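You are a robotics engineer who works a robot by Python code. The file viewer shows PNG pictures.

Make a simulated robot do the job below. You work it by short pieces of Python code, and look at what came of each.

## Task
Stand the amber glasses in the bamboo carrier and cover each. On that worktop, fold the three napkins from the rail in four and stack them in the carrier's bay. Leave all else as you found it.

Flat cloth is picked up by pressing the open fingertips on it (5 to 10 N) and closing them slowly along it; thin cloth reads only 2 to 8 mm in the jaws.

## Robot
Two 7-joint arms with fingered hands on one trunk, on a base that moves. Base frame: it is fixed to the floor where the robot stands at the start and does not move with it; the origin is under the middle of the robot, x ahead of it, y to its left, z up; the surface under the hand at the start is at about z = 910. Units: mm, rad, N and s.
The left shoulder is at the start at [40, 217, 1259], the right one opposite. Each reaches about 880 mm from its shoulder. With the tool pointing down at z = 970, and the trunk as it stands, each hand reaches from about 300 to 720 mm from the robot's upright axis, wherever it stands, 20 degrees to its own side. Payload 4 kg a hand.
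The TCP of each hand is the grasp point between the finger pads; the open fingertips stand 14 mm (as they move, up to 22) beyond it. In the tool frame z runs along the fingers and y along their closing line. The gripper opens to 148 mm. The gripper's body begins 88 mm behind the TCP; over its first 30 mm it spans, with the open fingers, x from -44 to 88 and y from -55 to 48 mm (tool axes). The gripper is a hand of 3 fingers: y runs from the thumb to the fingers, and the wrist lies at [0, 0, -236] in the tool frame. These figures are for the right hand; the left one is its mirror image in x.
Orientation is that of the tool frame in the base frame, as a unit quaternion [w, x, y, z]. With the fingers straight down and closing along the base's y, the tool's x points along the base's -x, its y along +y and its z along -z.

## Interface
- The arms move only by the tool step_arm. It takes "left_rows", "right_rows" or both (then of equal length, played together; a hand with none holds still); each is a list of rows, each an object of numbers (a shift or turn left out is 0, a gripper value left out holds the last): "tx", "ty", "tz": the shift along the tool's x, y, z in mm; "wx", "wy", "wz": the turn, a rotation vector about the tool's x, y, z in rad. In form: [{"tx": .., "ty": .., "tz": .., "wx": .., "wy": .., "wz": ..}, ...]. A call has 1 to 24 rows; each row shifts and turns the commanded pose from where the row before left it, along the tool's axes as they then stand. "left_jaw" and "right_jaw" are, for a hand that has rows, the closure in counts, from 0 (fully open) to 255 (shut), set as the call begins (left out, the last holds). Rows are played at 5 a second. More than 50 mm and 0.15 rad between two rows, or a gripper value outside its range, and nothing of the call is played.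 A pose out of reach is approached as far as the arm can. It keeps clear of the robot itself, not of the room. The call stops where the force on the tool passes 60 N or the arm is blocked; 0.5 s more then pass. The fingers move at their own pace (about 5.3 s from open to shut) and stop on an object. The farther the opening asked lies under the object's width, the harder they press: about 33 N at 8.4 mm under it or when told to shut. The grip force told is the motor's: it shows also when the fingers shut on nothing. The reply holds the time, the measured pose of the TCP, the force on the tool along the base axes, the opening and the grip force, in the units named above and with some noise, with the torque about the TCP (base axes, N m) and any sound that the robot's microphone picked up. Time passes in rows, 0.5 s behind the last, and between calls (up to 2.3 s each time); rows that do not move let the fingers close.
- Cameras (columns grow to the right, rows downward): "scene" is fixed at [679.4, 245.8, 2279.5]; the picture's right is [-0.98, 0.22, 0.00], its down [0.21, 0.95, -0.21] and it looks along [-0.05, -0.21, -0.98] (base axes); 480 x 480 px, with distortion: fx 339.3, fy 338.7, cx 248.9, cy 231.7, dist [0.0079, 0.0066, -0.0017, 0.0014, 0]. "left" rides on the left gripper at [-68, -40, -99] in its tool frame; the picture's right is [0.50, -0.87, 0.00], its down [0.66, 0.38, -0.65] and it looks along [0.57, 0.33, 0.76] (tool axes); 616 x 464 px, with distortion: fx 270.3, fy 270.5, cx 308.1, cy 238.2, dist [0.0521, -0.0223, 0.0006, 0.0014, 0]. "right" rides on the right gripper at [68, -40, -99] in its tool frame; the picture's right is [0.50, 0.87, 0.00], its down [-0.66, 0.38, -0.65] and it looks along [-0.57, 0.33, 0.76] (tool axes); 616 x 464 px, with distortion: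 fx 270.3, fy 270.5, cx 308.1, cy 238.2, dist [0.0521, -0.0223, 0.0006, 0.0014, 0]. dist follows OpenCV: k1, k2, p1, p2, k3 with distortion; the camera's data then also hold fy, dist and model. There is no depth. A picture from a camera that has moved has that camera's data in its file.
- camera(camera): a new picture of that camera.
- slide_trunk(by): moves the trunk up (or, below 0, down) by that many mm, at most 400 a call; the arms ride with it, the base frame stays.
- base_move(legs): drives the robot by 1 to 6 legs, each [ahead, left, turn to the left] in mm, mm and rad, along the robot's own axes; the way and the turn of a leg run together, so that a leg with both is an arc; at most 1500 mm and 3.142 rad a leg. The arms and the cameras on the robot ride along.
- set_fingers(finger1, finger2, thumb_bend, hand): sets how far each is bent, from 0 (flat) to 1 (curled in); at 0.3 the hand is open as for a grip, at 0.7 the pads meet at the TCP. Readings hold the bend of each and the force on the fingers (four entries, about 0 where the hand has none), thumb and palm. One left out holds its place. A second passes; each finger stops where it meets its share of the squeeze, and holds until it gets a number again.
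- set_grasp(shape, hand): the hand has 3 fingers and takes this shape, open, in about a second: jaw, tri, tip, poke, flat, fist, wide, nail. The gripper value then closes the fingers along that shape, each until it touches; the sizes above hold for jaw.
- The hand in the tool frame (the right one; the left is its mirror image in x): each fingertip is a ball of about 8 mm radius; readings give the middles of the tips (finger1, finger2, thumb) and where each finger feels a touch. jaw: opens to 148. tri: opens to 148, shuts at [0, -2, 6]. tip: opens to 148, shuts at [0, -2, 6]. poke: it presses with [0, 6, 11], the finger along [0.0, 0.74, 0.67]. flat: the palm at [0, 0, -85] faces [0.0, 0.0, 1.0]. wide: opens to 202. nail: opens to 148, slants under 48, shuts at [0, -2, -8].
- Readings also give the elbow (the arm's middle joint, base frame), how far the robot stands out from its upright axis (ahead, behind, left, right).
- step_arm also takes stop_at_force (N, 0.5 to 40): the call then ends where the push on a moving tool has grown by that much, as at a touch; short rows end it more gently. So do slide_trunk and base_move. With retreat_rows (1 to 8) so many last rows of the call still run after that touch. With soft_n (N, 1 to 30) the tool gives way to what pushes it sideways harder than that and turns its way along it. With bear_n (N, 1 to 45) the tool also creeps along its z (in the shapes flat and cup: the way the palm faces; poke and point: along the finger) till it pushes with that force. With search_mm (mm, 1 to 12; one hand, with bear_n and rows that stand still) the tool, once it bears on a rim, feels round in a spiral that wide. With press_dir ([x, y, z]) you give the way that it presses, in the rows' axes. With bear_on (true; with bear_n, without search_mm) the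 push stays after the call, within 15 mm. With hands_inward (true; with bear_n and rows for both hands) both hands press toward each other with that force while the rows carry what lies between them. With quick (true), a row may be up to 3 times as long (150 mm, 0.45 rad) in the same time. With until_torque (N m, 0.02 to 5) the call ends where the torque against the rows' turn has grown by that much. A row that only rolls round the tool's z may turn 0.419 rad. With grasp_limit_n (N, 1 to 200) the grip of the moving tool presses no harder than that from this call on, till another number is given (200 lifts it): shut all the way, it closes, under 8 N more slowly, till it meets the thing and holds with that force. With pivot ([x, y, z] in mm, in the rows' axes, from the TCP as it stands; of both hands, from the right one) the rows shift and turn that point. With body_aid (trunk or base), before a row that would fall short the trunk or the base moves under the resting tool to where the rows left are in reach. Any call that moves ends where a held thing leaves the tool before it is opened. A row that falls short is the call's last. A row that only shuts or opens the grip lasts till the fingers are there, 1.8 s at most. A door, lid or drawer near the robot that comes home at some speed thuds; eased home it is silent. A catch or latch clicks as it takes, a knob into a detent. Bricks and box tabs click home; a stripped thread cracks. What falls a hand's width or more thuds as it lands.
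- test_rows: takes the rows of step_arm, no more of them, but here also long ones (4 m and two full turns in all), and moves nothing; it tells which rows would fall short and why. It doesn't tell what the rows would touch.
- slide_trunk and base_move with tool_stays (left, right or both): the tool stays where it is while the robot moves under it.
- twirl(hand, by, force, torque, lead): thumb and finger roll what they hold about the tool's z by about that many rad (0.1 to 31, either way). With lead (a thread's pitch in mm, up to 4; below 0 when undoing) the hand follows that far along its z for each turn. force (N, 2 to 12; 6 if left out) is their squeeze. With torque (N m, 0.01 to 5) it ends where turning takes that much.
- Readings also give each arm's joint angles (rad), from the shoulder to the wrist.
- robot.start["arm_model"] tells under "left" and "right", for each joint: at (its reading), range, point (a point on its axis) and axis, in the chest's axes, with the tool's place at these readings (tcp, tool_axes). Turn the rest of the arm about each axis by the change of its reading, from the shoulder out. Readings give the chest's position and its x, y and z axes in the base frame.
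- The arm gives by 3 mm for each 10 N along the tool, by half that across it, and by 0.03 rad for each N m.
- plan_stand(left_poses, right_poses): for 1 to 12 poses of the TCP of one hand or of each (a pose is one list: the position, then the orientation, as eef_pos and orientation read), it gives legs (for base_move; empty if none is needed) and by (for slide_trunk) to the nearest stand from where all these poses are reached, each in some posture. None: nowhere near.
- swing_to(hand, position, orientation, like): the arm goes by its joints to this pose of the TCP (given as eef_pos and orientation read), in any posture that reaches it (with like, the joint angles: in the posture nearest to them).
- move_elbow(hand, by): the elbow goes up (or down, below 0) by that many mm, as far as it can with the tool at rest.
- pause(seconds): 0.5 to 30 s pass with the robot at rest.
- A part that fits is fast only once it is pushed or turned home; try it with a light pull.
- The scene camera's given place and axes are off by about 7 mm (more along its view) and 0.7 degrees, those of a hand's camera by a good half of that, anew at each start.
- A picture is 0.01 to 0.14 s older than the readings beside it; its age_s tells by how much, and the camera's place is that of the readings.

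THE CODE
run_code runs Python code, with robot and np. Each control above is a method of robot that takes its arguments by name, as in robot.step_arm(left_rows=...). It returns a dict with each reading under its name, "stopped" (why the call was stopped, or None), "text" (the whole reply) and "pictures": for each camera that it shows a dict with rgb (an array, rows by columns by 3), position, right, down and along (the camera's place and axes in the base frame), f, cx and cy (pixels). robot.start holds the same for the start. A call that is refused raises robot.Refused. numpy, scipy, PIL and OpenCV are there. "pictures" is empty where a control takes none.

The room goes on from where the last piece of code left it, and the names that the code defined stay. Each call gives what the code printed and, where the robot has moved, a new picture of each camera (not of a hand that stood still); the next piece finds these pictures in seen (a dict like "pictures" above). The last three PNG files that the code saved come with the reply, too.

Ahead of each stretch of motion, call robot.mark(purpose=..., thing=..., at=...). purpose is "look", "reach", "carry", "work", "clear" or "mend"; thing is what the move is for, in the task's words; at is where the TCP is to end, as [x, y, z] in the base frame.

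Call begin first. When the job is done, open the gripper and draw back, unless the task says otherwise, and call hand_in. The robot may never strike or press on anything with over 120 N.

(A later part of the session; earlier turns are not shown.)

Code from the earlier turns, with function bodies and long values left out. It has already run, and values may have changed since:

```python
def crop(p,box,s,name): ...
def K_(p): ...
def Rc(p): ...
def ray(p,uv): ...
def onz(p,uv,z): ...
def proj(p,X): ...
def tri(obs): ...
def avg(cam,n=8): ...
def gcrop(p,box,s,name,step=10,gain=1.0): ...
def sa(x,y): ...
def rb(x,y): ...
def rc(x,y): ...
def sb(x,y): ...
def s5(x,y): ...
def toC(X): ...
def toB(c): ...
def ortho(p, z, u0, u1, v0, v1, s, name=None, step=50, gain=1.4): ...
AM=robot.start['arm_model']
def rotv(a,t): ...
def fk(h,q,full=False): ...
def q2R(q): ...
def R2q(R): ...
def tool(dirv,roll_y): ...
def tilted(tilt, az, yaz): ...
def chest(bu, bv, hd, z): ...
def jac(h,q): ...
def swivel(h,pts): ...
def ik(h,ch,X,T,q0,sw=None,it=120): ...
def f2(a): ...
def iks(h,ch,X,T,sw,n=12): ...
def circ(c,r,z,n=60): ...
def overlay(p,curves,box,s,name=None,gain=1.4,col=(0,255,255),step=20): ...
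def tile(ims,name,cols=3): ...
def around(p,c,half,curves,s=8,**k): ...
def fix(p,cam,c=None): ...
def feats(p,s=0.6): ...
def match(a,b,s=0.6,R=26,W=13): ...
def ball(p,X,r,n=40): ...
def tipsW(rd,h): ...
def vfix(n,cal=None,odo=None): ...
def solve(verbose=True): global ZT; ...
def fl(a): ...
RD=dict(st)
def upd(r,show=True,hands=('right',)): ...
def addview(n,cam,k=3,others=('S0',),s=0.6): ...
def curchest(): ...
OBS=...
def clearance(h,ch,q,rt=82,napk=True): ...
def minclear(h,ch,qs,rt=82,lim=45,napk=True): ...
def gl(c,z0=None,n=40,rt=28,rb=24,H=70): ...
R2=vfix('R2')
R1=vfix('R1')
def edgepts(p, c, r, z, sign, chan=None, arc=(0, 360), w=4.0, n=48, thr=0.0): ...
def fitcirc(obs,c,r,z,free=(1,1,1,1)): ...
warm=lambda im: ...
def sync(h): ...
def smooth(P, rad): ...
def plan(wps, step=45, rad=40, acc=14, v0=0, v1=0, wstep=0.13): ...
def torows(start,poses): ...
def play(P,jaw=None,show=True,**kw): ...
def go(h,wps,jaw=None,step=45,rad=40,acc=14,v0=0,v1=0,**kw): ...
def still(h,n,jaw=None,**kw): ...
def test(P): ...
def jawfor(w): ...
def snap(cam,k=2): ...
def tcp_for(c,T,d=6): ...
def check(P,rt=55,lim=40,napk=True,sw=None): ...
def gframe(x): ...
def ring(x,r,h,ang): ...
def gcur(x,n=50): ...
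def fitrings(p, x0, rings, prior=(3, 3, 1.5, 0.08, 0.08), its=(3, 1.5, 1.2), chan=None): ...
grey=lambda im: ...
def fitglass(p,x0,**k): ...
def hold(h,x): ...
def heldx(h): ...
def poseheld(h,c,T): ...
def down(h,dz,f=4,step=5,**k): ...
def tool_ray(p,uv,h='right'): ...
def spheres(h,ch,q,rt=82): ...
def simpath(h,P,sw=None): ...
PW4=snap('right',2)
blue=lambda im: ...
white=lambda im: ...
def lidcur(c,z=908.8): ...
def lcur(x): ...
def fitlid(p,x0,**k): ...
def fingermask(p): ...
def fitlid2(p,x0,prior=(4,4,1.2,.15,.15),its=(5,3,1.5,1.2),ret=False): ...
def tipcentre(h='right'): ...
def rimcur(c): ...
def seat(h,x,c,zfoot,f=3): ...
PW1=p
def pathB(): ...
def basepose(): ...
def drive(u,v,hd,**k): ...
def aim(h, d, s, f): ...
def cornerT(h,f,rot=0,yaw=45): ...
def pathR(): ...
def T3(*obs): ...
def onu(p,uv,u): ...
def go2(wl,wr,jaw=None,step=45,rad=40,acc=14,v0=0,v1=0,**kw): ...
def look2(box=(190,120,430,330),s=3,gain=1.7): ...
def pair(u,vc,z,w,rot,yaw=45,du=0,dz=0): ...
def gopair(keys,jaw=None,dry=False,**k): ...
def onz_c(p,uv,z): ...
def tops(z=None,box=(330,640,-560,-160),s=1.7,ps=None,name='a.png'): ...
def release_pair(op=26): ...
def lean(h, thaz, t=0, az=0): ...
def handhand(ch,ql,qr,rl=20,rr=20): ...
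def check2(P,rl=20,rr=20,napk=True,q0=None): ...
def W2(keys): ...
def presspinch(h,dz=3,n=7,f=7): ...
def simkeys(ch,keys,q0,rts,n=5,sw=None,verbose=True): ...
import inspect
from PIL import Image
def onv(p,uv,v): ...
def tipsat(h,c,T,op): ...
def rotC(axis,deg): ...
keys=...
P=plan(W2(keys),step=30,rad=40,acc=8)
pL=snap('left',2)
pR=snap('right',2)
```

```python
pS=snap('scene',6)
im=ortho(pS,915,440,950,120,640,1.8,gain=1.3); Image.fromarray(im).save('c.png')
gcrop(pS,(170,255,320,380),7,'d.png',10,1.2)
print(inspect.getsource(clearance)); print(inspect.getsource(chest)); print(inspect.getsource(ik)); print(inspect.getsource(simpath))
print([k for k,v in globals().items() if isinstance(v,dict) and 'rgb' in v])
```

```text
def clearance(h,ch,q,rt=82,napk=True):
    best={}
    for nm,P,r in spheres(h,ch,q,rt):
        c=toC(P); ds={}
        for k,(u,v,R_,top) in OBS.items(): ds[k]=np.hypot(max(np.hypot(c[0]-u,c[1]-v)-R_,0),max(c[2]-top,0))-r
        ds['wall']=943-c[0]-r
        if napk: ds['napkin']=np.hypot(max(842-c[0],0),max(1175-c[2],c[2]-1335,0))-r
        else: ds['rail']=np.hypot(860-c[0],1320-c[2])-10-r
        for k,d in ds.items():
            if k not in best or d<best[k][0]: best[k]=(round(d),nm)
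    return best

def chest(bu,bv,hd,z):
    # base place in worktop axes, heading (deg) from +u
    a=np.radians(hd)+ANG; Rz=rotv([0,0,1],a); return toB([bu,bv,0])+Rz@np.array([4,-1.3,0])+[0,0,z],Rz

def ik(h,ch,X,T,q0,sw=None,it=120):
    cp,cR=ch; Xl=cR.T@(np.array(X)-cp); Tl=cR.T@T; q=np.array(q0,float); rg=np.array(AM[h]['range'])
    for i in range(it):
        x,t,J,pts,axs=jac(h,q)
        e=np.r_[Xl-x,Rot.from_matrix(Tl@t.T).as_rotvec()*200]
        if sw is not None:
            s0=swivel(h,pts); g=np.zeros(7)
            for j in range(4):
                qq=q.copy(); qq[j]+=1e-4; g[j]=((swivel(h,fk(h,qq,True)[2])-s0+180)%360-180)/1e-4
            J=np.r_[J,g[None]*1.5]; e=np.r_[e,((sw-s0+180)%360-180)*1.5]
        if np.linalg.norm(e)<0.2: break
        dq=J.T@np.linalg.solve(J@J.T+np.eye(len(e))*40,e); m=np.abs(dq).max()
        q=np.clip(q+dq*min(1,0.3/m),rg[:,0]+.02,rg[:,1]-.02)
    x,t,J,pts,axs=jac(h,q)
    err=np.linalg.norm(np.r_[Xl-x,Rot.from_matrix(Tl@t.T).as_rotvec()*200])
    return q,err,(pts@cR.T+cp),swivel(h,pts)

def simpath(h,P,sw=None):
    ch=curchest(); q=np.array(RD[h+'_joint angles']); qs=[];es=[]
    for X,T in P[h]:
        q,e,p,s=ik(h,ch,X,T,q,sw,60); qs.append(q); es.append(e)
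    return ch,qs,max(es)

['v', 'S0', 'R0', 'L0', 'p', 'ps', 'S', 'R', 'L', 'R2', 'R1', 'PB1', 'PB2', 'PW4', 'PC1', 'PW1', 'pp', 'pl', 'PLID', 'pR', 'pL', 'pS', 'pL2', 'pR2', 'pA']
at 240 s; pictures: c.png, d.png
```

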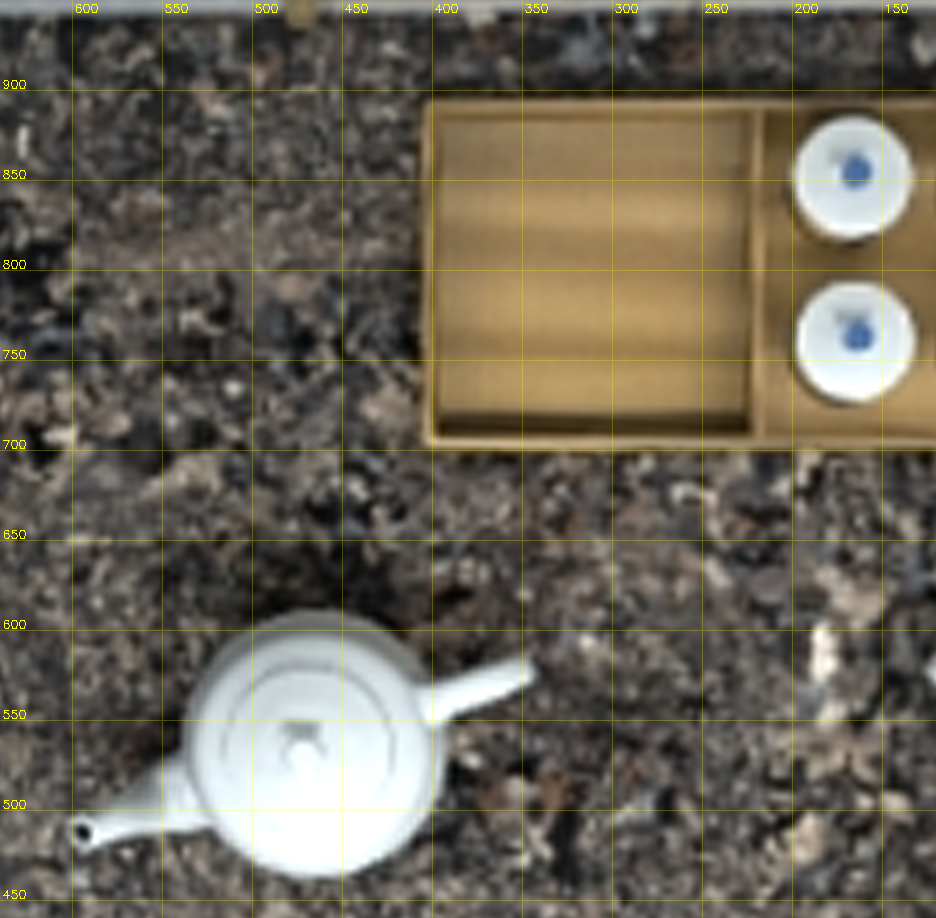

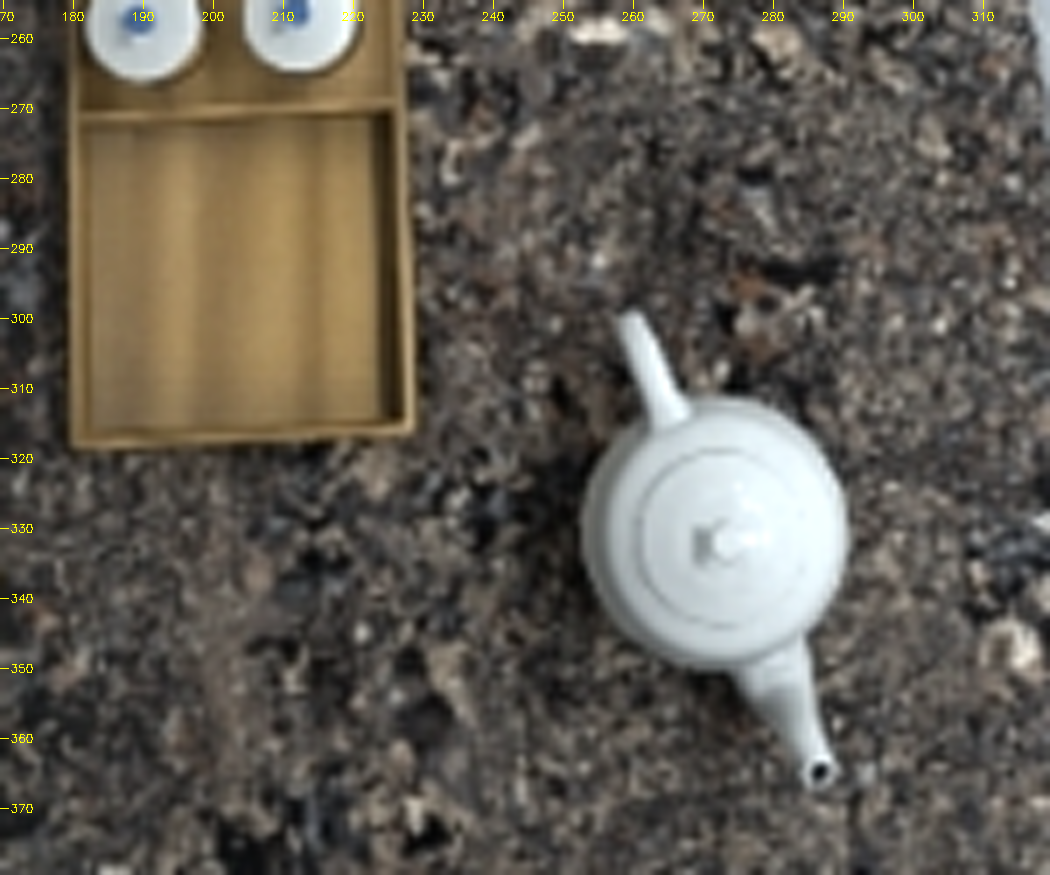

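```python
ims=[]
for k in ['L0','R0','L','R','R2','R1','PB1','PB2','PW4','PC1','PW1','pp','pl','PLID','pL2','pR2','pA']:
    p_=globals()[k]; uv=proj(p_,toB([570,400,980])); H,W=p_['rgb'].shape[:2]
    if 0<uv[0]<W and 0<uv[1]<H: print(k,uv,toC(p_['position']),p_['rgb'].shape)
```

```text
R0 [409.3 285.5] [ 273.1 -241.4 1503.2] (464, 616, 3)
R [406.  285.5] [ 271.  -239.6 1501.4] (464, 616, 3)
R2 [387.4 235.5] [ 572.8  139.6 1211.2] (464, 616, 3)
R1 [256.8 225.1] [ 376.3   20.9 1501.2] (464, 616, 3)
PW4 [582.8 391.1] [ 731.9   98.7 1072.4] (464, 616, 3)
PW1 [569.4 325.6] [ 720.4  103.8 1121.8] (464, 616, 3)
pp [582.8 391.1] [ 731.9   98.7 1072.4] (464, 616, 3)
pL2 [569.6  11.6] [ 471.2  495.8 1392.2] (464, 616, 3)
pR2 [243.   72.1] [ 474.5   58.4 1398.4] (464, 616, 3)
at 240 s; pictures: none, as the robot has not moved
```

```python
def vline(u,v): return [toB([u,v,z]) for z in range(910,1061,10)]
ims=[]
for p_ in (R2,PW1,PW4,R1):
    uv=proj(p_,toB([560,420,980])); w=90 if p_ is not R1 else 50
    ims.append(overlay(p_,[vline(583,344),vline(570,385),vline(540,467)],(uv[0]-w,uv[1]-w,uv[0]+w,uv[1]+w),360/w,gain=1.2))
tile(ims,'c.png',2)
```

```text
at 240 s; pictures: c.png
```

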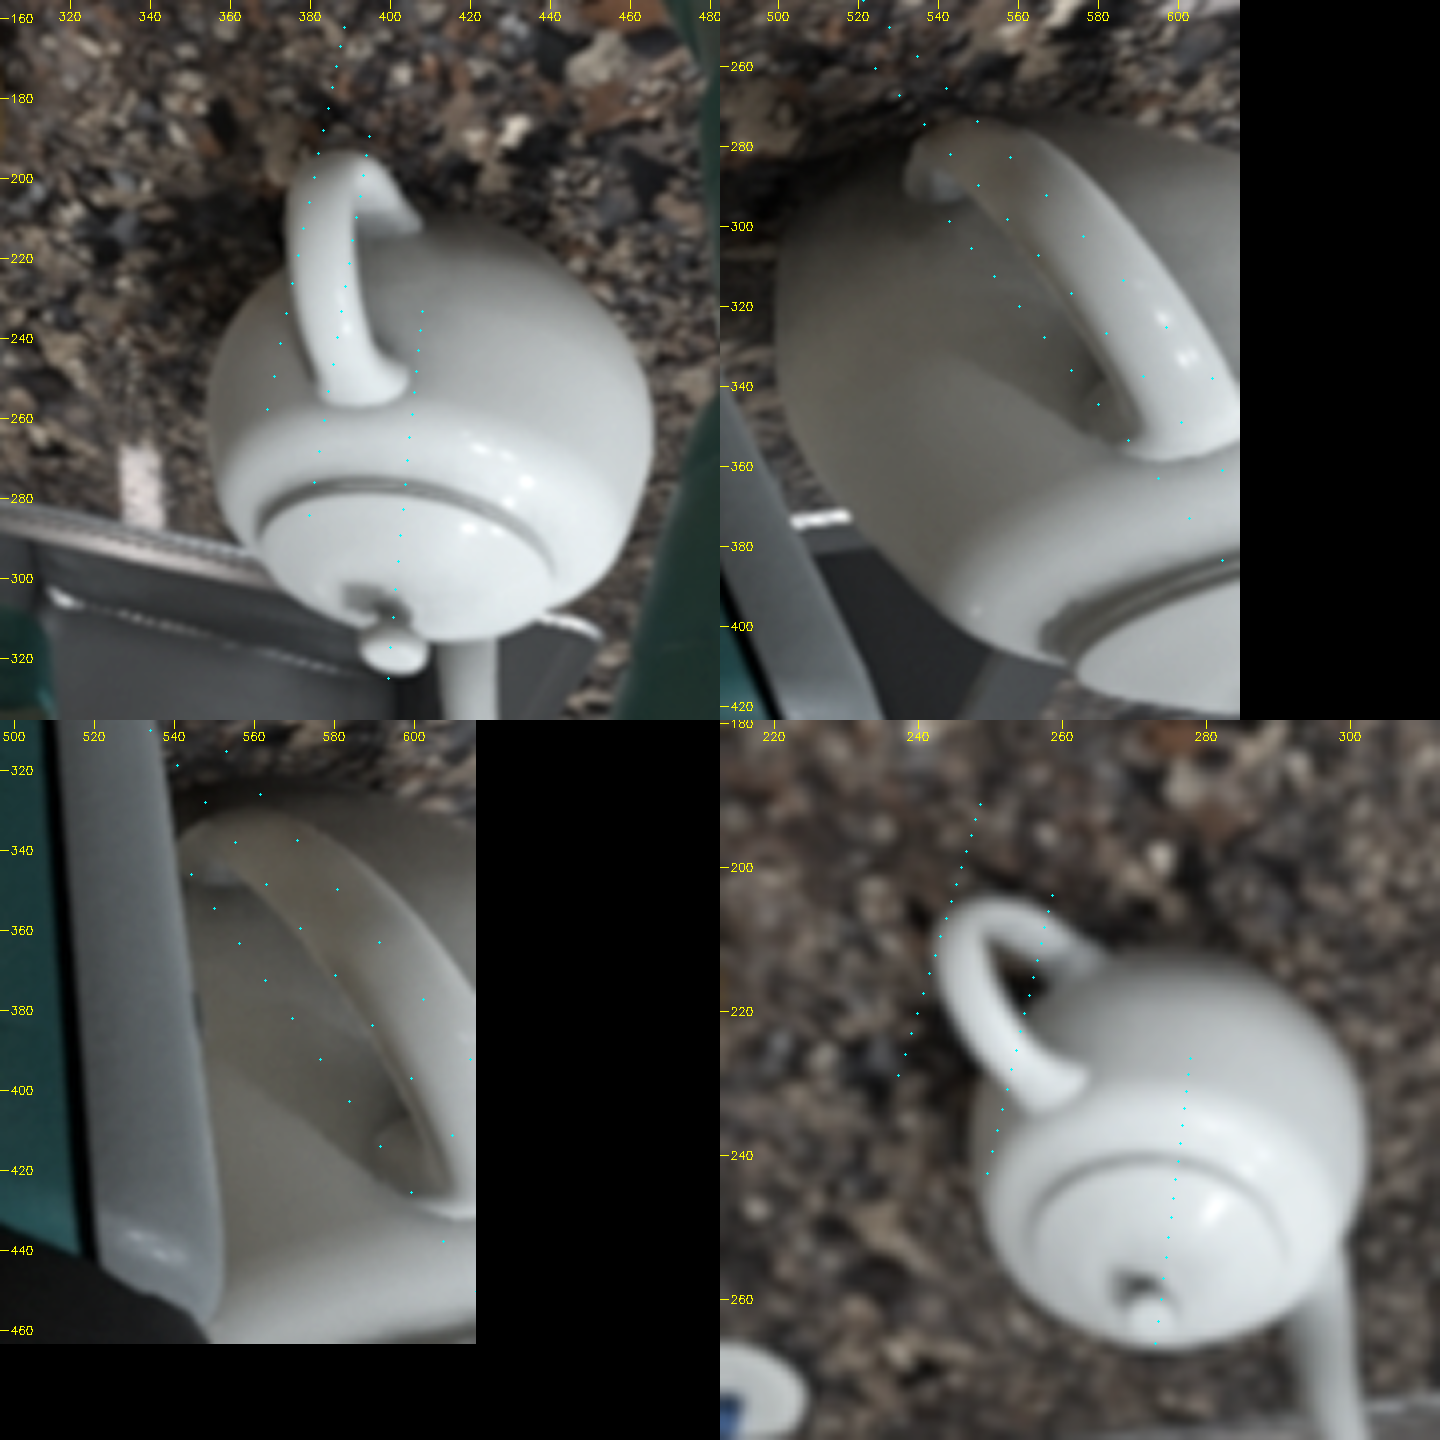

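```python
for k in ('teapot','teah'): OBS.pop(k,None)
OBS.update({'teapot':(540,467,68,1032),'teaknob':(540,467,13,1058),'th1':(577,356,10,1016),'th2':(572,373,10,1022),'th3':(567,390,10,1022),'th4':(562,405,10,1022),'spout':(500,570,25,1035)})
def rimclear(h,ch,q,rt=8):
    b=(999,)
    for nm,P_,r in spheres(h,ch,q,rt):
        c=toC(P_); dz=max(c[2]-937,0)
        for (u0,u1,v0,v1) in [(700,708,50,404),(885,893,50,404),(700,893,397,404),(700,893,214,222)]:
            d=np.linalg.norm([max(u0-c[0],0,c[0]-u1),max(v0-c[1],0,c[1]-v1),dz])-r
            b=min(b,(round(d),nm))
        b=min(b,(round(c[2]-915-r),nm+'T'))
    return b
def evalpair(ch,cL,TL_,cR,TR_,q0,rts=(8,8),sw={'left':None,'right':None}):
    o={}
    for h,c,T,rt in(('left',cL,TL_,rts[0]),('right',cR,TR_,rts[1])):
        q,e,pts,s=ik(h,ch,toB(tcp_for(c,T)),T,q0[h],sw[h],100)
        cl=clearance(h,ch,q,rt,False); k=min(cl,key=lambda k:cl[k][0])
        o[h]=(q,e,(k,)+cl[k],rimclear(h,ch,q,rt),np.linalg.norm(pts[5]-pts[1]),s)
    o['hh']=handhand(ch,o['left'][0],o['right'][0],*rts); return o
def show(o):
    for h in('left','right'): print('   ',h[0],f2(o[h][0]),'e',round(o[h][1],1),o[h][2],o[h][3],'ext',round(o[h][4]),'sw',round(o[h][5]))
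    print('    hh',o['hh'])
print(AM['left']['range'],AM['right']['range'])
q0={h:np.array(RD[h+'_joint angles']) for h in('left','right')}
ch=chest(25,312,0,1259)
for L_,R_ in [((120,30,160),(125,35,-150)),((120,35,170),(125,40,-160)),((135,35,165),(125,40,-155)),((120,42,180),(125,45,-160))]:
    print(L_,R_); show(evalpair(ch,[742,363,945],lean('left',*L_),[742,262,945],lean('right',*R_),q0))
for L_,R_ in [((120,55,165),(125,55,-160)),((120,65,165),(125,65,-160)),((120,75,170),(125,75,-165))]:
    print(L_,R_); show(evalpair(ch,[845,363,1050],lean('left',*L_),[845,262,1050],lean('right',*R_),q0))
```

```text
[[-1.15192, 2.96706], [-0.40143, 2.56563], [-2.56563, 2.56563], [0.03491, 2.51327], [-2.86234, 2.86234], [-2.86234, 2.86234], [-3.00197, 3.00197]] [[-1.15192, 2.96706], [-0.40143, 2.56563], [-2.56563, 2.56563], [0.03491, 2.51327], [-2.86234, 2.86234], [-2.86234, 2.86234], [-3.00197, 3.00197]]
(120, 30, 160) (125, 35, -150)
    l [1.52 0.22 -1.87 1.06 -2.04 0.97 2.83] e 0.0 ('th1', 24, 'cam') (14, 'fing') ext 587 sw 105
    r [1.64 0.22 -2.21 1.13 -1.66 0.56 -1.30] e 0.0 ('w4', 16, 'fing') (14, 'fing') ext 577 sw 124
    hh (20, 'fing', 'fing')
(120, 35, 170) (125, 40, -160)
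    l [1.45 0.24 -1.77 1.17 -2.40 1.08 2.98] e 0.2 ('th1', 17, 'cam') (13, 'fing') ext 571 sw 98
    r [1.70 0.18 -2.35 1.25 -2.13 0.50 -0.73] e 0.0 ('w4', 21, 'fing') (12, 'fing') ext 558 sw 132
    hh (11, 'hand', 'cam')
(135, 35, 165) (125, 40, -155)
    l [1.25 0.26 -1.36 1.18 -2.64 1.27 2.98] e 0.2 ('th1', 15, 'cam') (9, 'fing') ext 570 sw 75
    r [1.71 0.19 -2.37 1.24 -2.00 0.41 -0.79] e 0.0 ('w4', 19, 'fing') (11, 'fing') ext 561 sw 133
    hh (17, 'fing', 'fing')
(120, 42, 180) (125, 45, -160)
    l [1.32 0.23 -1.59 1.26 -2.84 1.31 2.98] e 0.6 ('th1', 10, 'cam') (11, 'fing') ext 558 sw 87
    r [1.70 0.20 -2.38 1.32 -2.48 0.50 -0.38] e 0.0 ('w4', 22, 'fing') (8, 'fing') ext 547 sw 133
    hh (6, 'hand', 'cam')
(120, 55, 165) (125, 55, -160)
    l [1.47 0.21 -1.64 0.92 -2.44 0.75 2.98] e 0.2 ('wall', 84, 'fing') (94, 'cam') ext 604 sw 92
    r [1.74 0.10 -2.41 0.90 -1.79 0.25 -0.92] e 0.1 ('w3', 38, 'fing') (103, 'fing') ext 606 sw 137
    hh (20, 'fing', 'fing')
(120, 65, 165) (125, 65, -160)
    l [1.24 0.24 -1.25 1.05 -2.84 0.78 2.98] e 15.3 ('teaknob', 47, 'fore') (69, 'cam') ext 588 sw 70
    r [1.63 0.21 -2.17 1.03 -2.84 0.37 -0.20] e 0.2 ('w3', 28, 'fing') (92, 'fing') ext 591 sw 123
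    hh (16, 'fing', 'fing')
(120, 75, 170) (125, 75, -165)
    l [1.10 0.23 -1.10 1.18 -2.84 0.83 2.98] e 118.8 ('teaknob', 14, 'fore') (55, 'cam') ext 570 sw 60
    r [1.73 0.03 -2.55 1.16 -2.84 0.73 0.54] e 129.1 ('w4', 1, 'fing') (44, 'fing') ext 573 sw 145
    hh (-6, 'fing', 'fing')
at 240 s; pictures: none, as the robot has not moved
```

```python
for bv,hd in [(312,0),(270,0),(230,0),(250,8)]:
    ch=chest(25,bv,hd,1259); print('BASE',bv,hd)
    for L1,L2,R1_,R2_ in [((110,30,150),(110,46,150),(120,33,-150),(120,46,-155)),((105,28,160),(100,46,155),(115,33,-150),(110,46,-155))]:
        print(' ',L1,L2,R1_,R2_)
        o=evalpair(ch,[742,363,945],lean('left',*L1),[742,262,945],lean('right',*R1_),q0); show(o)
        o=evalpair(ch,[840,363,1055],lean('left',*L2),[840,262,1055],lean('right',*R2_),{h:o[h][0] for h in q0}); show(o)
```

```text
BASE 312 0
  (110, 30, 150) (110, 46, 150) (120, 33, -150) (120, 46, -155)
    l [1.51 0.24 -1.86 1.03 -1.88 0.91 2.55] e 0.2 ('teapot', 26, 'cam') (12, 'fing') ext 591 sw 104
    r [1.62 0.22 -2.14 1.09 -1.66 0.65 -1.31] e 0.0 ('w4', 20, 'fing') (13, 'fing') ext 583 sw 120
    hh (26, 'fing', 'fing')
    l [1.53 0.15 -1.65 0.63 -1.69 0.80 2.18] e 0.1 ('wall', 88, 'fing') (108, 'fing') ext 630 sw 94
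    r [1.62 0.13 -1.97 0.70 -1.51 0.66 -1.67] e 0.1 ('w4', 48, 'fing') (109, 'fing') ext 625 sw 112
    hh (32, 'fing', 'fing')
  (105, 28, 160) (100, 46, 155) (115, 33, -150) (110, 46, -155)
    l [1.53 0.20 -1.89 1.01 -1.97 0.99 2.51] e 0.2 ('teapot', 27, 'cam') (15, 'fing') ext 593 sw 106
    r [1.61 0.23 -2.12 1.09 -1.68 0.66 -1.22] e 0.0 ('w4', 21, 'fing') (12, 'fing') ext 583 sw 119
    hh (24, 'fing', 'fing')
    l [1.55 0.15 -1.70 0.70 -1.82 0.78 2.15] e 0.1 ('wall', 89, 'fing') (109, 'fing') ext 625 sw 97
    r [1.62 0.13 -1.95 0.70 -1.53 0.67 -1.49] e 0.1 ('w4', 45, 'fing') (109, 'fing') ext 625 sw 112
    hh (35, 'fing', 'fing')
BASE 270 0
  (110, 30, 150) (110, 46, 150) (120, 33, -150) (120, 46, -155)
    l [1.51 0.33 -1.85 1.07 -1.86 0.90 2.49] e 0.0 ('teapot', 26, 'cam') (12, 'fing') ext 585 sw 104
    r [1.60 0.13 -2.11 1.02 -1.70 0.69 -1.28] e 0.0 ('w4', 20, 'fing') (13, 'fing') ext 592 sw 119
    hh (26, 'fing', 'fing')
    l [1.53 0.24 -1.64 0.69 -1.66 0.80 2.12] e 0.1 ('wall', 88, 'fing') (108, 'fing') ext 626 sw 94
    r [1.60 0.02 -1.94 0.59 -1.55 0.70 -1.66] e 0.2 ('w4', 48, 'fing') (109, 'fing') ext 633 sw 111
    hh (32, 'fing', 'fing')
  (105, 28, 160) (100, 46, 155) (115, 33, -150) (110, 46, -155)
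    l [1.53 0.29 -1.89 1.07 -1.96 0.97 2.47] e 0.1 ('teapot', 27, 'cam') (15, 'fing') ext 585 sw 106
    r [1.59 0.14 -2.10 1.02 -1.72 0.70 -1.19] e 0.0 ('w4', 21, 'fing') (12, 'fing') ext 592 sw 118
    hh (24, 'fing', 'fing')
    l [1.55 0.24 -1.69 0.76 -1.78 0.78 2.10] e 0.1 ('wall', 89, 'fing') (109, 'fing') ext 620 sw 96
    r [1.60 0.03 -1.92 0.59 -1.57 0.70 -1.49] e 0.2 ('w4', 45, 'fing') (109, 'fing') ext 633 sw 110
    hh (35, 'fing', 'fing')
BASE 230 0
  (110, 30, 150) (110, 46, 150) (120, 33, -150) (120, 46, -155)
    l [1.51 0.41 -1.85 1.09 -1.82 0.89 2.42] e 0.0 ('teapot', 26, 'cam') (12, 'fing') ext 582 sw 104
    r [1.57 0.04 -2.07 0.93 -1.72 0.74 -1.28] e 0.0 ('w4', 20, 'fing') (13, 'fing') ext 602 sw 117
    hh (26, 'fing', 'fing')
    l [1.53 0.31 -1.63 0.70 -1.61 0.82 2.03] e 0.1 ('wall', 88, 'fing') (108, 'fing') ext 625 sw 93
    r [1.56 -0.12 -1.88 0.39 -1.54 0.75 -1.77] e 0.1 ('w4', 48, 'fing') (109, 'fing') ext 643 sw 108
    hh (32, 'fing', 'fing')
  (105, 28, 160) (100, 46, 155) (115, 33, -150) (110, 46, -155)
    l [1.53 0.37 -1.88 1.10 -1.93 0.96 2.41] e 0.0 ('teapot', 27, 'cam') (15, 'fing') ext 581 sw 106
    r [1.57 0.04 -2.06 0.93 -1.73 0.75 -1.20] e 0.0 ('w4', 21, 'fing') (12, 'fing') ext 602 sw 116
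    hh (24, 'fing', 'fing')
    l [1.54 0.32 -1.68 0.78 -1.74 0.78 2.02] e 0.1 ('wall', 89, 'fing') (109, 'fing') ext 618 sw 96
    r [1.56 -0.12 -1.87 0.39 -1.56 0.76 -1.59] e 0.1 ('w4', 45, 'fing') (109, 'fing') ext 643 sw 107
    hh (35, 'fing', 'fing')
BASE 250 8
  (110, 30, 150) (110, 46, 150) (120, 33, -150) (120, 46, -155)
    l [1.48 0.13 -1.82 0.83 -1.73 0.93 2.24] e 0.0 ('teapot', 26, 'cam') (12, 'fing') ext 614 sw 102
    r [1.66 0.28 -2.21 1.20 -1.82 0.64 -1.01] e 0.0 ('w4', 20, 'fing') (13, 'fing') ext 567 sw 124
    hh (26, 'fing', 'fing')
    l [1.51 -0.02 -1.63 0.35 -1.43 0.86 1.77] e 15.4 ('teapot', 96, 'cam') (102, 'fing') ext 644 sw 93
    r [1.70 0.23 -2.10 0.89 -1.69 0.61 -1.28] e 0.0 ('w4', 48, 'fing') (109, 'fing') ext 607 sw 119
    hh (34, 'fing', 'fing')
  (105, 28, 160) (100, 46, 155) (115, 33, -150) (110, 46, -155)
    l [1.50 0.10 -1.86 0.83 -1.83 0.98 2.24] e 0.0 ('teapot', 27, 'cam') (15, 'fing') ext 613 sw 105
    r [1.66 0.28 -2.19 1.20 -1.84 0.66 -0.93] e 0.0 ('w4', 21, 'fing') (12, 'fing') ext 567 sw 123
    hh (24, 'fing', 'fing')
    l [1.51 -0.06 -1.63 0.30 -1.52 0.84 1.63] e 5.7 ('wall', 94, 'fing') (106, 'fing') ext 645 sw 92
    r [1.69 0.23 -2.07 0.89 -1.72 0.62 -1.11] e 0.0 ('w4', 45, 'fing') (109, 'fing') ext 607 sw 118
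    hh (37, 'fing', 'fing')
at 240 s; pictures: none, as the robot has not moved
```

```python
def skey(u,v,z,phi,L_,R_,w=101):
    d=np.array([np.cos(np.radians(phi)),np.sin(np.radians(phi)),0])*w/2; C=np.array([u,v,z],float)
    return (C+d,lean('left',*L_),C-d,lean('right',*R_))
keys=[skey(385,-275,1030,8,(37,33,75),(41,20,-155)),skey(412,-290,1150,28,(54,42,100),(58,32,-160)),skey(418,-328,1250,65,(85,52,135),(92,48,-158)),skey(415,-355,1312,90,(105,58,155),(115,56,-152))]
P=plan(W2(keys),step=40,rad=50,acc=10); print(len(P['left'])); qe=check2(P,8,8,napk=True); print(test(P))
# on from there, as it would be at the bay
ch=chest(25,295,0,1259)
kb=[skey(518,312.5,1312,90,(105,58,155),(115,56,-152)),skey(640,312.5,1305,90,(105,55,155),(115,54,-153)),skey(725,312.5,1240,90,(105,50,155),(115,50,-154)),skey(725,312.5,1180,90,(105,48,155),(115,48,-154)),
    skey(840,312.5,1055,90,(103,47,155),(115,48,-155)),skey(790,312.5,1010,90,(105,38,155),(116,40,-152)),skey(742,312.5,945,90,(107,30,155),(117,33,-150))]
q=qe
for k in kb:
    o=evalpair(ch,*k,q); show(o); q={h:o[h][0] for h in q}
```

```text
18
left ik 0.2 [1.91 0.68 -1.24 2.31 -2.51 1.75 2.98] max|q7| 2.98 min q6 0.98 {}
right ik 0.0 [2.43 0.60 -1.89 2.24 -2.19 1.09 -0.39] max|q7| 0.94 min q6 1.09 {}
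hands (27, 'fing', 'fing', 0)
every row is in reach
left fingertips at the last pose, as now bent (base frame): [[349.0, -380.0, 1310.0], [358.0, -375.0, 1318.0], [357.0, -368.0, 1310.0]]
right fingertips at the last pose, as now bent (base frame): [[347.0, -477.0, 1319.0], [337.0, -476.0, 1306.0], [338.0, -468.0, 1311.0]]
    l [1.90 0.68 -1.24 2.30 -2.51 1.74 2.97] e 0.0 ('teaknob', 251, 'fing') (322, 'upperT') ext 328 sw 82
    r [2.42 0.59 -1.89 2.23 -2.19 1.09 -0.39] e 0.0 ('th2', 299, 'fing') (360, 'upperT') ext 345 sw 116
    hh (39, 'fing', 'fing')
    l [1.80 0.59 -1.28 1.85 -2.44 1.53 2.70] e 0.0 ('rail', 196, 'fing') (314, 'upperT') ext 441 sw 80
    r [2.27 0.49 -1.96 1.80 -2.01 0.92 -0.72] e 0.0 ('rail', 196, 'fing') (353, 'upperT') ext 452 sw 116
    hh (37, 'fing', 'fing')
    l [1.69 0.48 -1.32 1.50 -2.37 1.37 2.52] e 0.0 ('rail', 118, 'fing') (291, 'fing') ext 515 sw 79
    r [2.08 0.37 -1.99 1.46 -1.88 0.82 -0.96] e 0.0 ('rail', 115, 'fing') (289, 'fing') ext 522 sw 116
    hh (34, 'fing', 'fing')
    l [1.59 0.49 -1.34 1.53 -2.42 1.32 2.56] e 0.0 ('rail', 133, 'fing') (231, 'fing') ext 509 sw 80
    r [2.00 0.37 -2.04 1.49 -1.97 0.77 -0.85] e 0.0 ('rail', 132, 'fing') (229, 'fing') ext 516 sw 117
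    hh (33, 'fing', 'fing')
    l [1.42 0.20 -1.30 0.76 -2.20 0.95 2.12] e 0.1 ('wall', 89, 'fing') (109, 'fing') ext 620 sw 74
    r [1.61 0.12 -1.95 0.73 -1.61 0.62 -1.47] e 0.1 ('w4', 44, 'fing') (109, 'fing') ext 623 sw 111
    hh (33, 'fing', 'fing')
    l [1.39 0.26 -1.39 0.96 -2.27 1.11 2.27] e 0.0 ('teapot', 61, 'cam') (66, 'fing') ext 599 sw 79
    r [1.64 0.18 -2.03 0.94 -1.65 0.67 -1.35] e 0.0 ('w4', 5, 'fing') (68, 'fing') ext 602 sw 115
    hh (30, 'fing', 'fing')
    l [1.33 0.29 -1.45 1.07 -2.32 1.19 2.38] e 0.1 ('teapot', 25, 'cam') (13, 'fing') ext 585 sw 82
    r [1.60 0.19 -2.11 1.07 -1.71 0.68 -1.24] e 0.2 ('w4', 22, 'fing') (13, 'fing') ext 586 sw 118
    hh (25, 'fing', 'fing')
at 240 s; pictures: scene
```

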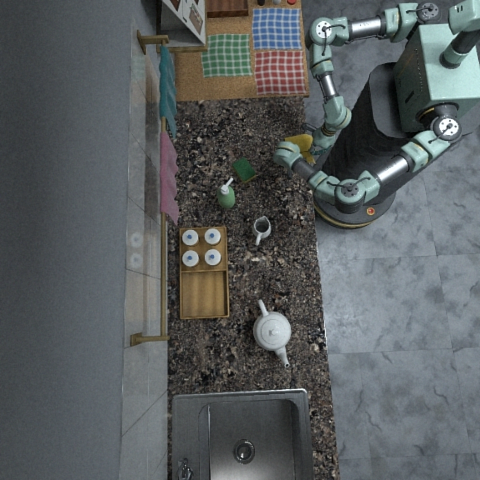

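```python
keys=[skey(388,-275,1030,8,(37,33,75),(41,20,-155)),skey(425,-290,1150,28,(52,42,98),(58,32,-160)),skey(452,-328,1250,60,(76,50,125),(86,46,-160)),skey(465,-355,1310,80,(92,55,142),(104,54,-156))]
P=plan(W2(keys),step=40,rad=50,acc=9); print(len(P['left'])); qe=check2(P,8,8,napk=True); t=test(P); print(t)
if t.startswith('every') and abs(qe['left'][6])<2.8:
    robot.mark(purpose='carry',thing='yellow napkin',at=[float(x) for x in P['left'][-1][0]])
    r=play(P)
    pL=snap('left',2); pR=snap('right',2); pS=snap('scene',2)
```

```text
17
left ik 0.2 [2.12 0.75 -1.64 2.02 -2.01 1.08 2.79] max|q7| 2.79 min q6 0.99 {}
right ik 0.0 [2.36 0.54 -1.88 2.10 -2.17 1.13 -0.35] max|q7| 0.94 min q6 1.13 {}
hands (27, 'fing', 'fing', 0)
every row is in reach
left fingertips at the last pose, as now bent (base frame): [[405.0, -389.0, 1308.0], [415.0, -386.0, 1316.0], [416.0, -379.0, 1308.0]]
right fingertips at the last pose, as now bent (base frame): [[388.0, -485.0, 1316.0], [377.0, -482.0, 1304.0], [379.0, -474.0, 1310.0]]
L C [ 470.3 -303.9 1314.3] F [ 1.5 -0.9  1.9] w 0.0 g 14.7 [0.0, 0.0, 0.0, 0.0, 0.0, 0.1] q [2.13 0.75 -1.65 2.02 -2.00 1.07 2.78] el [ 208.   71. 1410.]
R C [ 451.7 -408.1 1313.5] F [-0.1  0.9 -0.7] w 0.0 g 14.5 [0.0, 0.0, 0.1, 0.1, 0.0, 0.0] q [2.38 0.53 -1.89 2.10 -2.16 1.13 -0.34] el [ 195. -752. 1491.]
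  t 244.7 stopped: None []
  rows 17 off [ 0.4 -1.6  0.9] 0.005
  rows 17 off [-0.1 -1.4 -0. ] 0.006
at 245 s; pictures: scene, right, left
```

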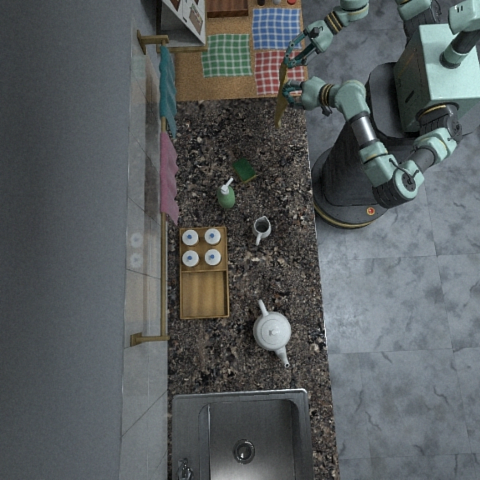

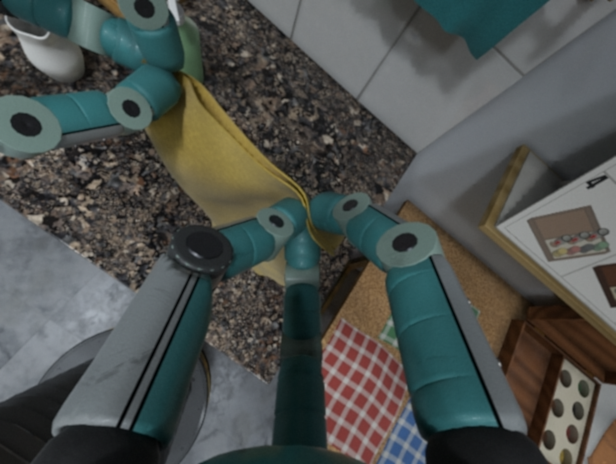

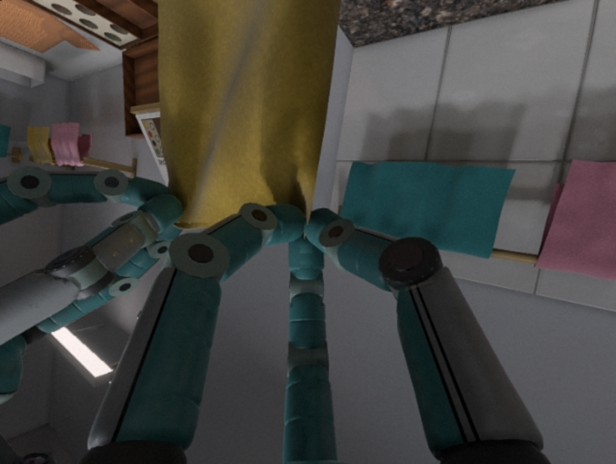

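```python
pR=snap('right',4); pS=snap('scene',5)
Image.fromarray(overlay(pR,[],(120,50,360,300),4.5,gain=1.7,step=20)).save('c.png')
Image.fromarray(overlay(pS,[],(255,40,325,140),10,gain=1.7,step=10)).save('d.png')
print(toC(pR['position']),toC(pL['position']))
```

```text
[ 410.1 -398.9 1431.1] [ 361.4 -235.5 1301.9]
at 245 s; pictures: c.png, d.png
```

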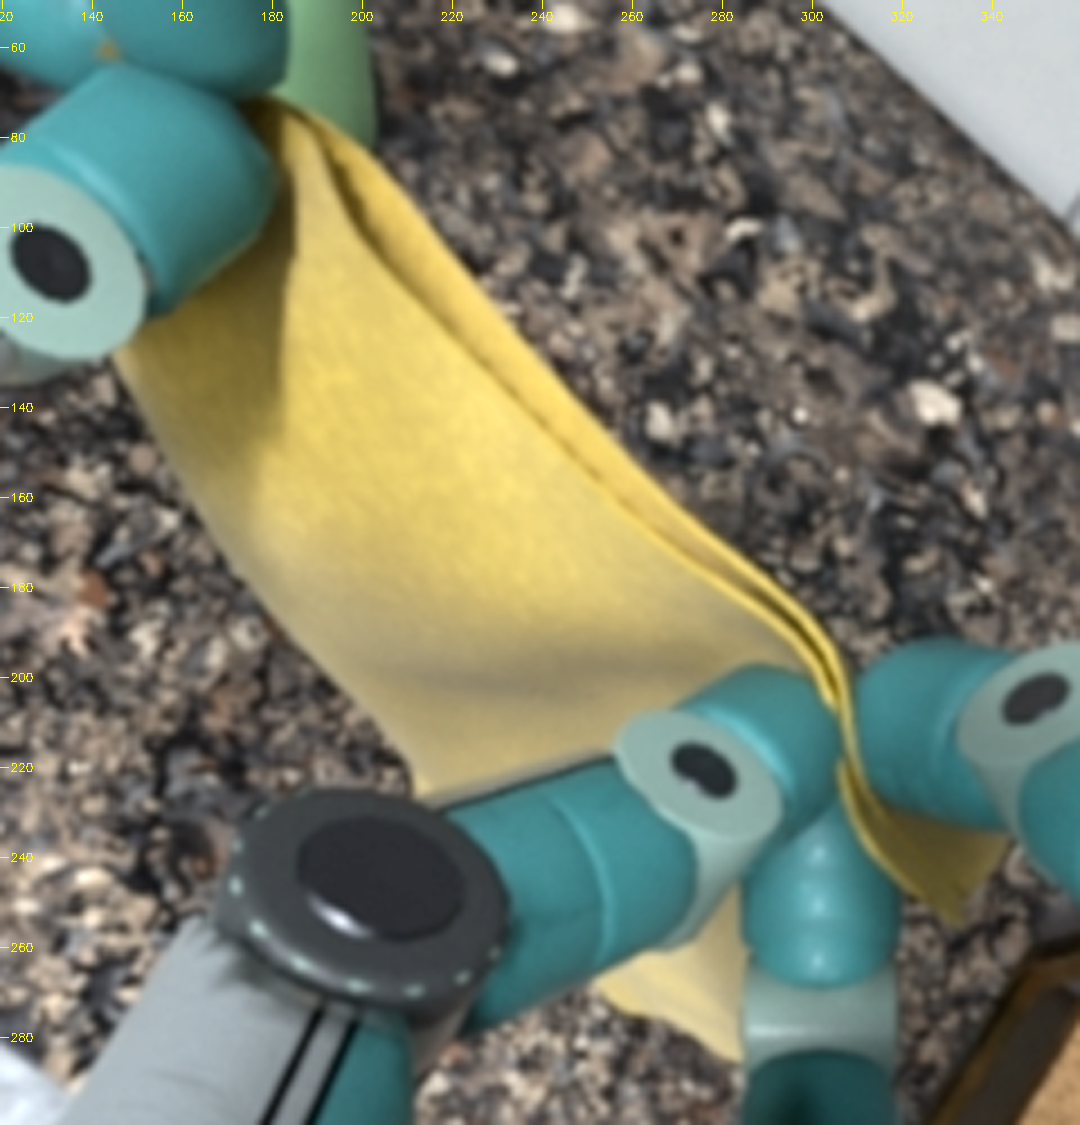

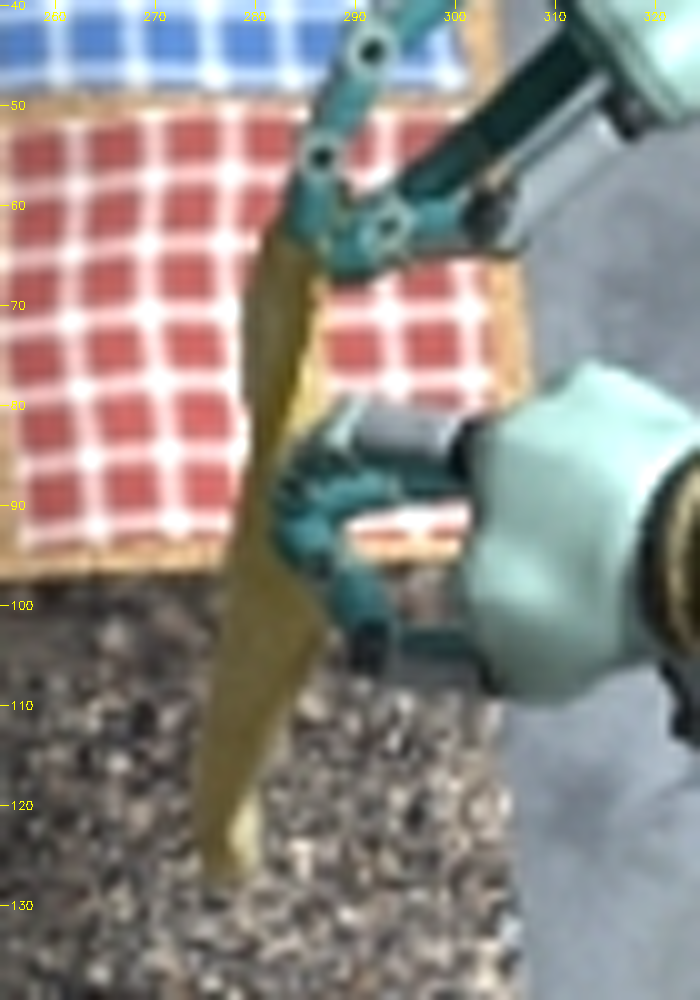

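```python
for z in (1040,1050,1060):
    print(z,toC(onz(pS,(277,127.5),z)),[toC(onz(pR,uv,z)) for uv in [(214,226),(251,267),(284,285)]])
print(basepose(), RD.get('stands_out'), [k for k in RD if 'stand' in k or 'ahead' in k])
```

```text
1040 [ 476.7 -328.4 1040. ] [array([ 472.3, -329.6, 1040. ]), array([ 458. , -405.2, 1040. ]), array([ 466.1, -458.6, 1040. ])]
1050 [ 477.8 -322.9 1050. ] [array([ 470.7, -331.4, 1050. ]), array([ 456.8, -405.1, 1050. ]), array([ 464.7, -457.1, 1050. ])]
1060 [ 479.  -317.3 1060. ] [array([ 469.1, -333.1, 1060. ]), array([ 455.6, -404.9, 1060. ]), array([ 463.2, -455.5, 1060. ])]
(np.float64(-77.99058128638049), np.float64(-372.65797889031234), np.float64(0.045125923749842485)) None ['stands out']
at 245 s; pictures: none, as the robot has not moved
```

```python
robot.mark(purpose='carry',thing='yellow napkin',at=[float(x) for x in toB([573,364,1314])])
r=drive(24,295,0)
print(RD['stands out'])
```

```text
L C [ 577.   356.2 1313.9] F [ 1.7 -1.3  2. ] w 0.0 g 15.0 [0.0, 0.0, 0.0, 0.0, 0.0, 0.1] q [2.13 0.75 -1.65 2.02 -2.00 1.07 2.78] el [ 319.  733. 1410.]
R C [ 556.6  252.7 1312.8] F [0.5 0.3 0. ] w 0.0 g 14.7 [0.0, 0.0, 0.0, 0.1, 0.0, 0.0] q [2.38 0.53 -1.89 2.10 -2.16 1.13 -0.33] el [ 298.  -89. 1491.]
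  t 249.5 stopped: None []
base [ 28.  292.8  -0.8]
[570.0, 280.0, 510.0, 440.0]
at 250 s; pictures: scene, right, left
```

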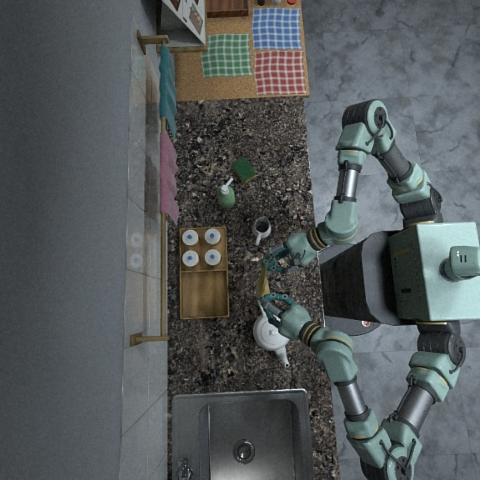

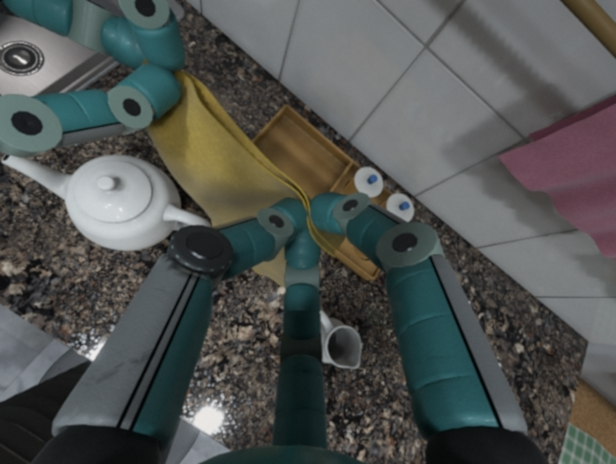

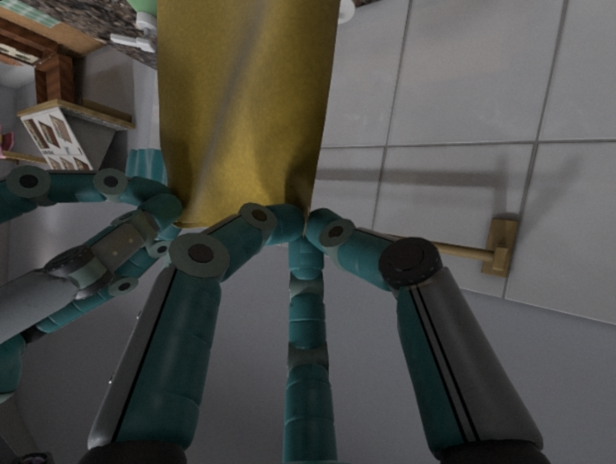

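```python
def skey(u,v,z,phi,L_,R_,w=101,dz=0):
    d=np.array([np.cos(np.radians(phi)),np.sin(np.radians(phi)),0])*w/2+[0,0,dz/2]; C=np.array([u,v,z],float)
    return (C+d,lean('left',*L_),C-d,lean('right',*R_))
keys=[skey(655,314,1305,86,(99,53,149),(108,52,-155),dz=5),skey(725,318,1265,90,(103,50,154),(112,50,-154),dz=9),skey(730,318,1215,90,(103,48,155),(112,48,-154),dz=9)]
P=plan(W2(keys),step=30,rad=40,acc=7); print(len(P['left'])); qe=check2(P,8,8,napk=False); t=test(P); print(t)
if t.startswith('every'):
    robot.mark(purpose='carry',thing='yellow napkin',at=[float(x) for x in P['left'][-1][0]])
    r=play(P)
    pL=snap('left',2); pR=snap('right',4); pS=snap('scene',5)
    Image.fromarray(overlay(pR,[],(120,50,400,330),4,gain=1.6,step=20)).save('c.png')
    Image.fromarray(overlay(pS,[],(170,245,270,330),10,gain=1.5,step=10)).save('d.png')
```

```text
12
left ik 0.1 [1.94 0.51 -1.78 1.51 -2.04 1.02 2.69] max|q7| 2.77 min q6 1.02 {}
right ik 0.2 [2.02 0.34 -1.96 1.44 -1.92 0.85 -0.91] max|q7| 0.94 min q6 0.85 {}
hands (33, 'fing', 'fing', 9)
every row is in reach
left fingertips at the last pose, as now bent (base frame): [[775.0, 230.0, 1217.0], [784.0, 234.0, 1225.0], [783.0, 242.0, 1217.0]]
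right fingertips at the last pose, as now bent (base frame): [[774.0, 132.0, 1216.0], [763.0, 133.0, 1206.0], [765.0, 141.0, 1210.0]]
L C [ 726.4  369.6 1223.8] F [ 1.2 -0.9  1.1] w 0.0 g 15.1 [0.0, 0.0, 0.1, 0.0, 0.0, 0.0] q [1.94 0.53 -1.76 1.54 -2.08 1.04 2.71] el [ 384.  661. 1372.]
R C [ 726.5  264.8 1215.1] F [-0.2  1.2 -0.2] w 0.0 g 15.4 [0.0, 0.0, 0.0, 0.0, 0.0, 0.0] q [2.03 0.35 -1.96 1.47 -1.95 0.86 -0.88] el [ 386.  -28. 1406.]
  t 253.7 stopped: None []
  rows 12 off [ 0.4 -0.8  0.3] 0.007
  rows 12 off [ 0.5 -0.7  0.6] 0.006
at 255 s; pictures: scene, right, left, c.png, d.png
```

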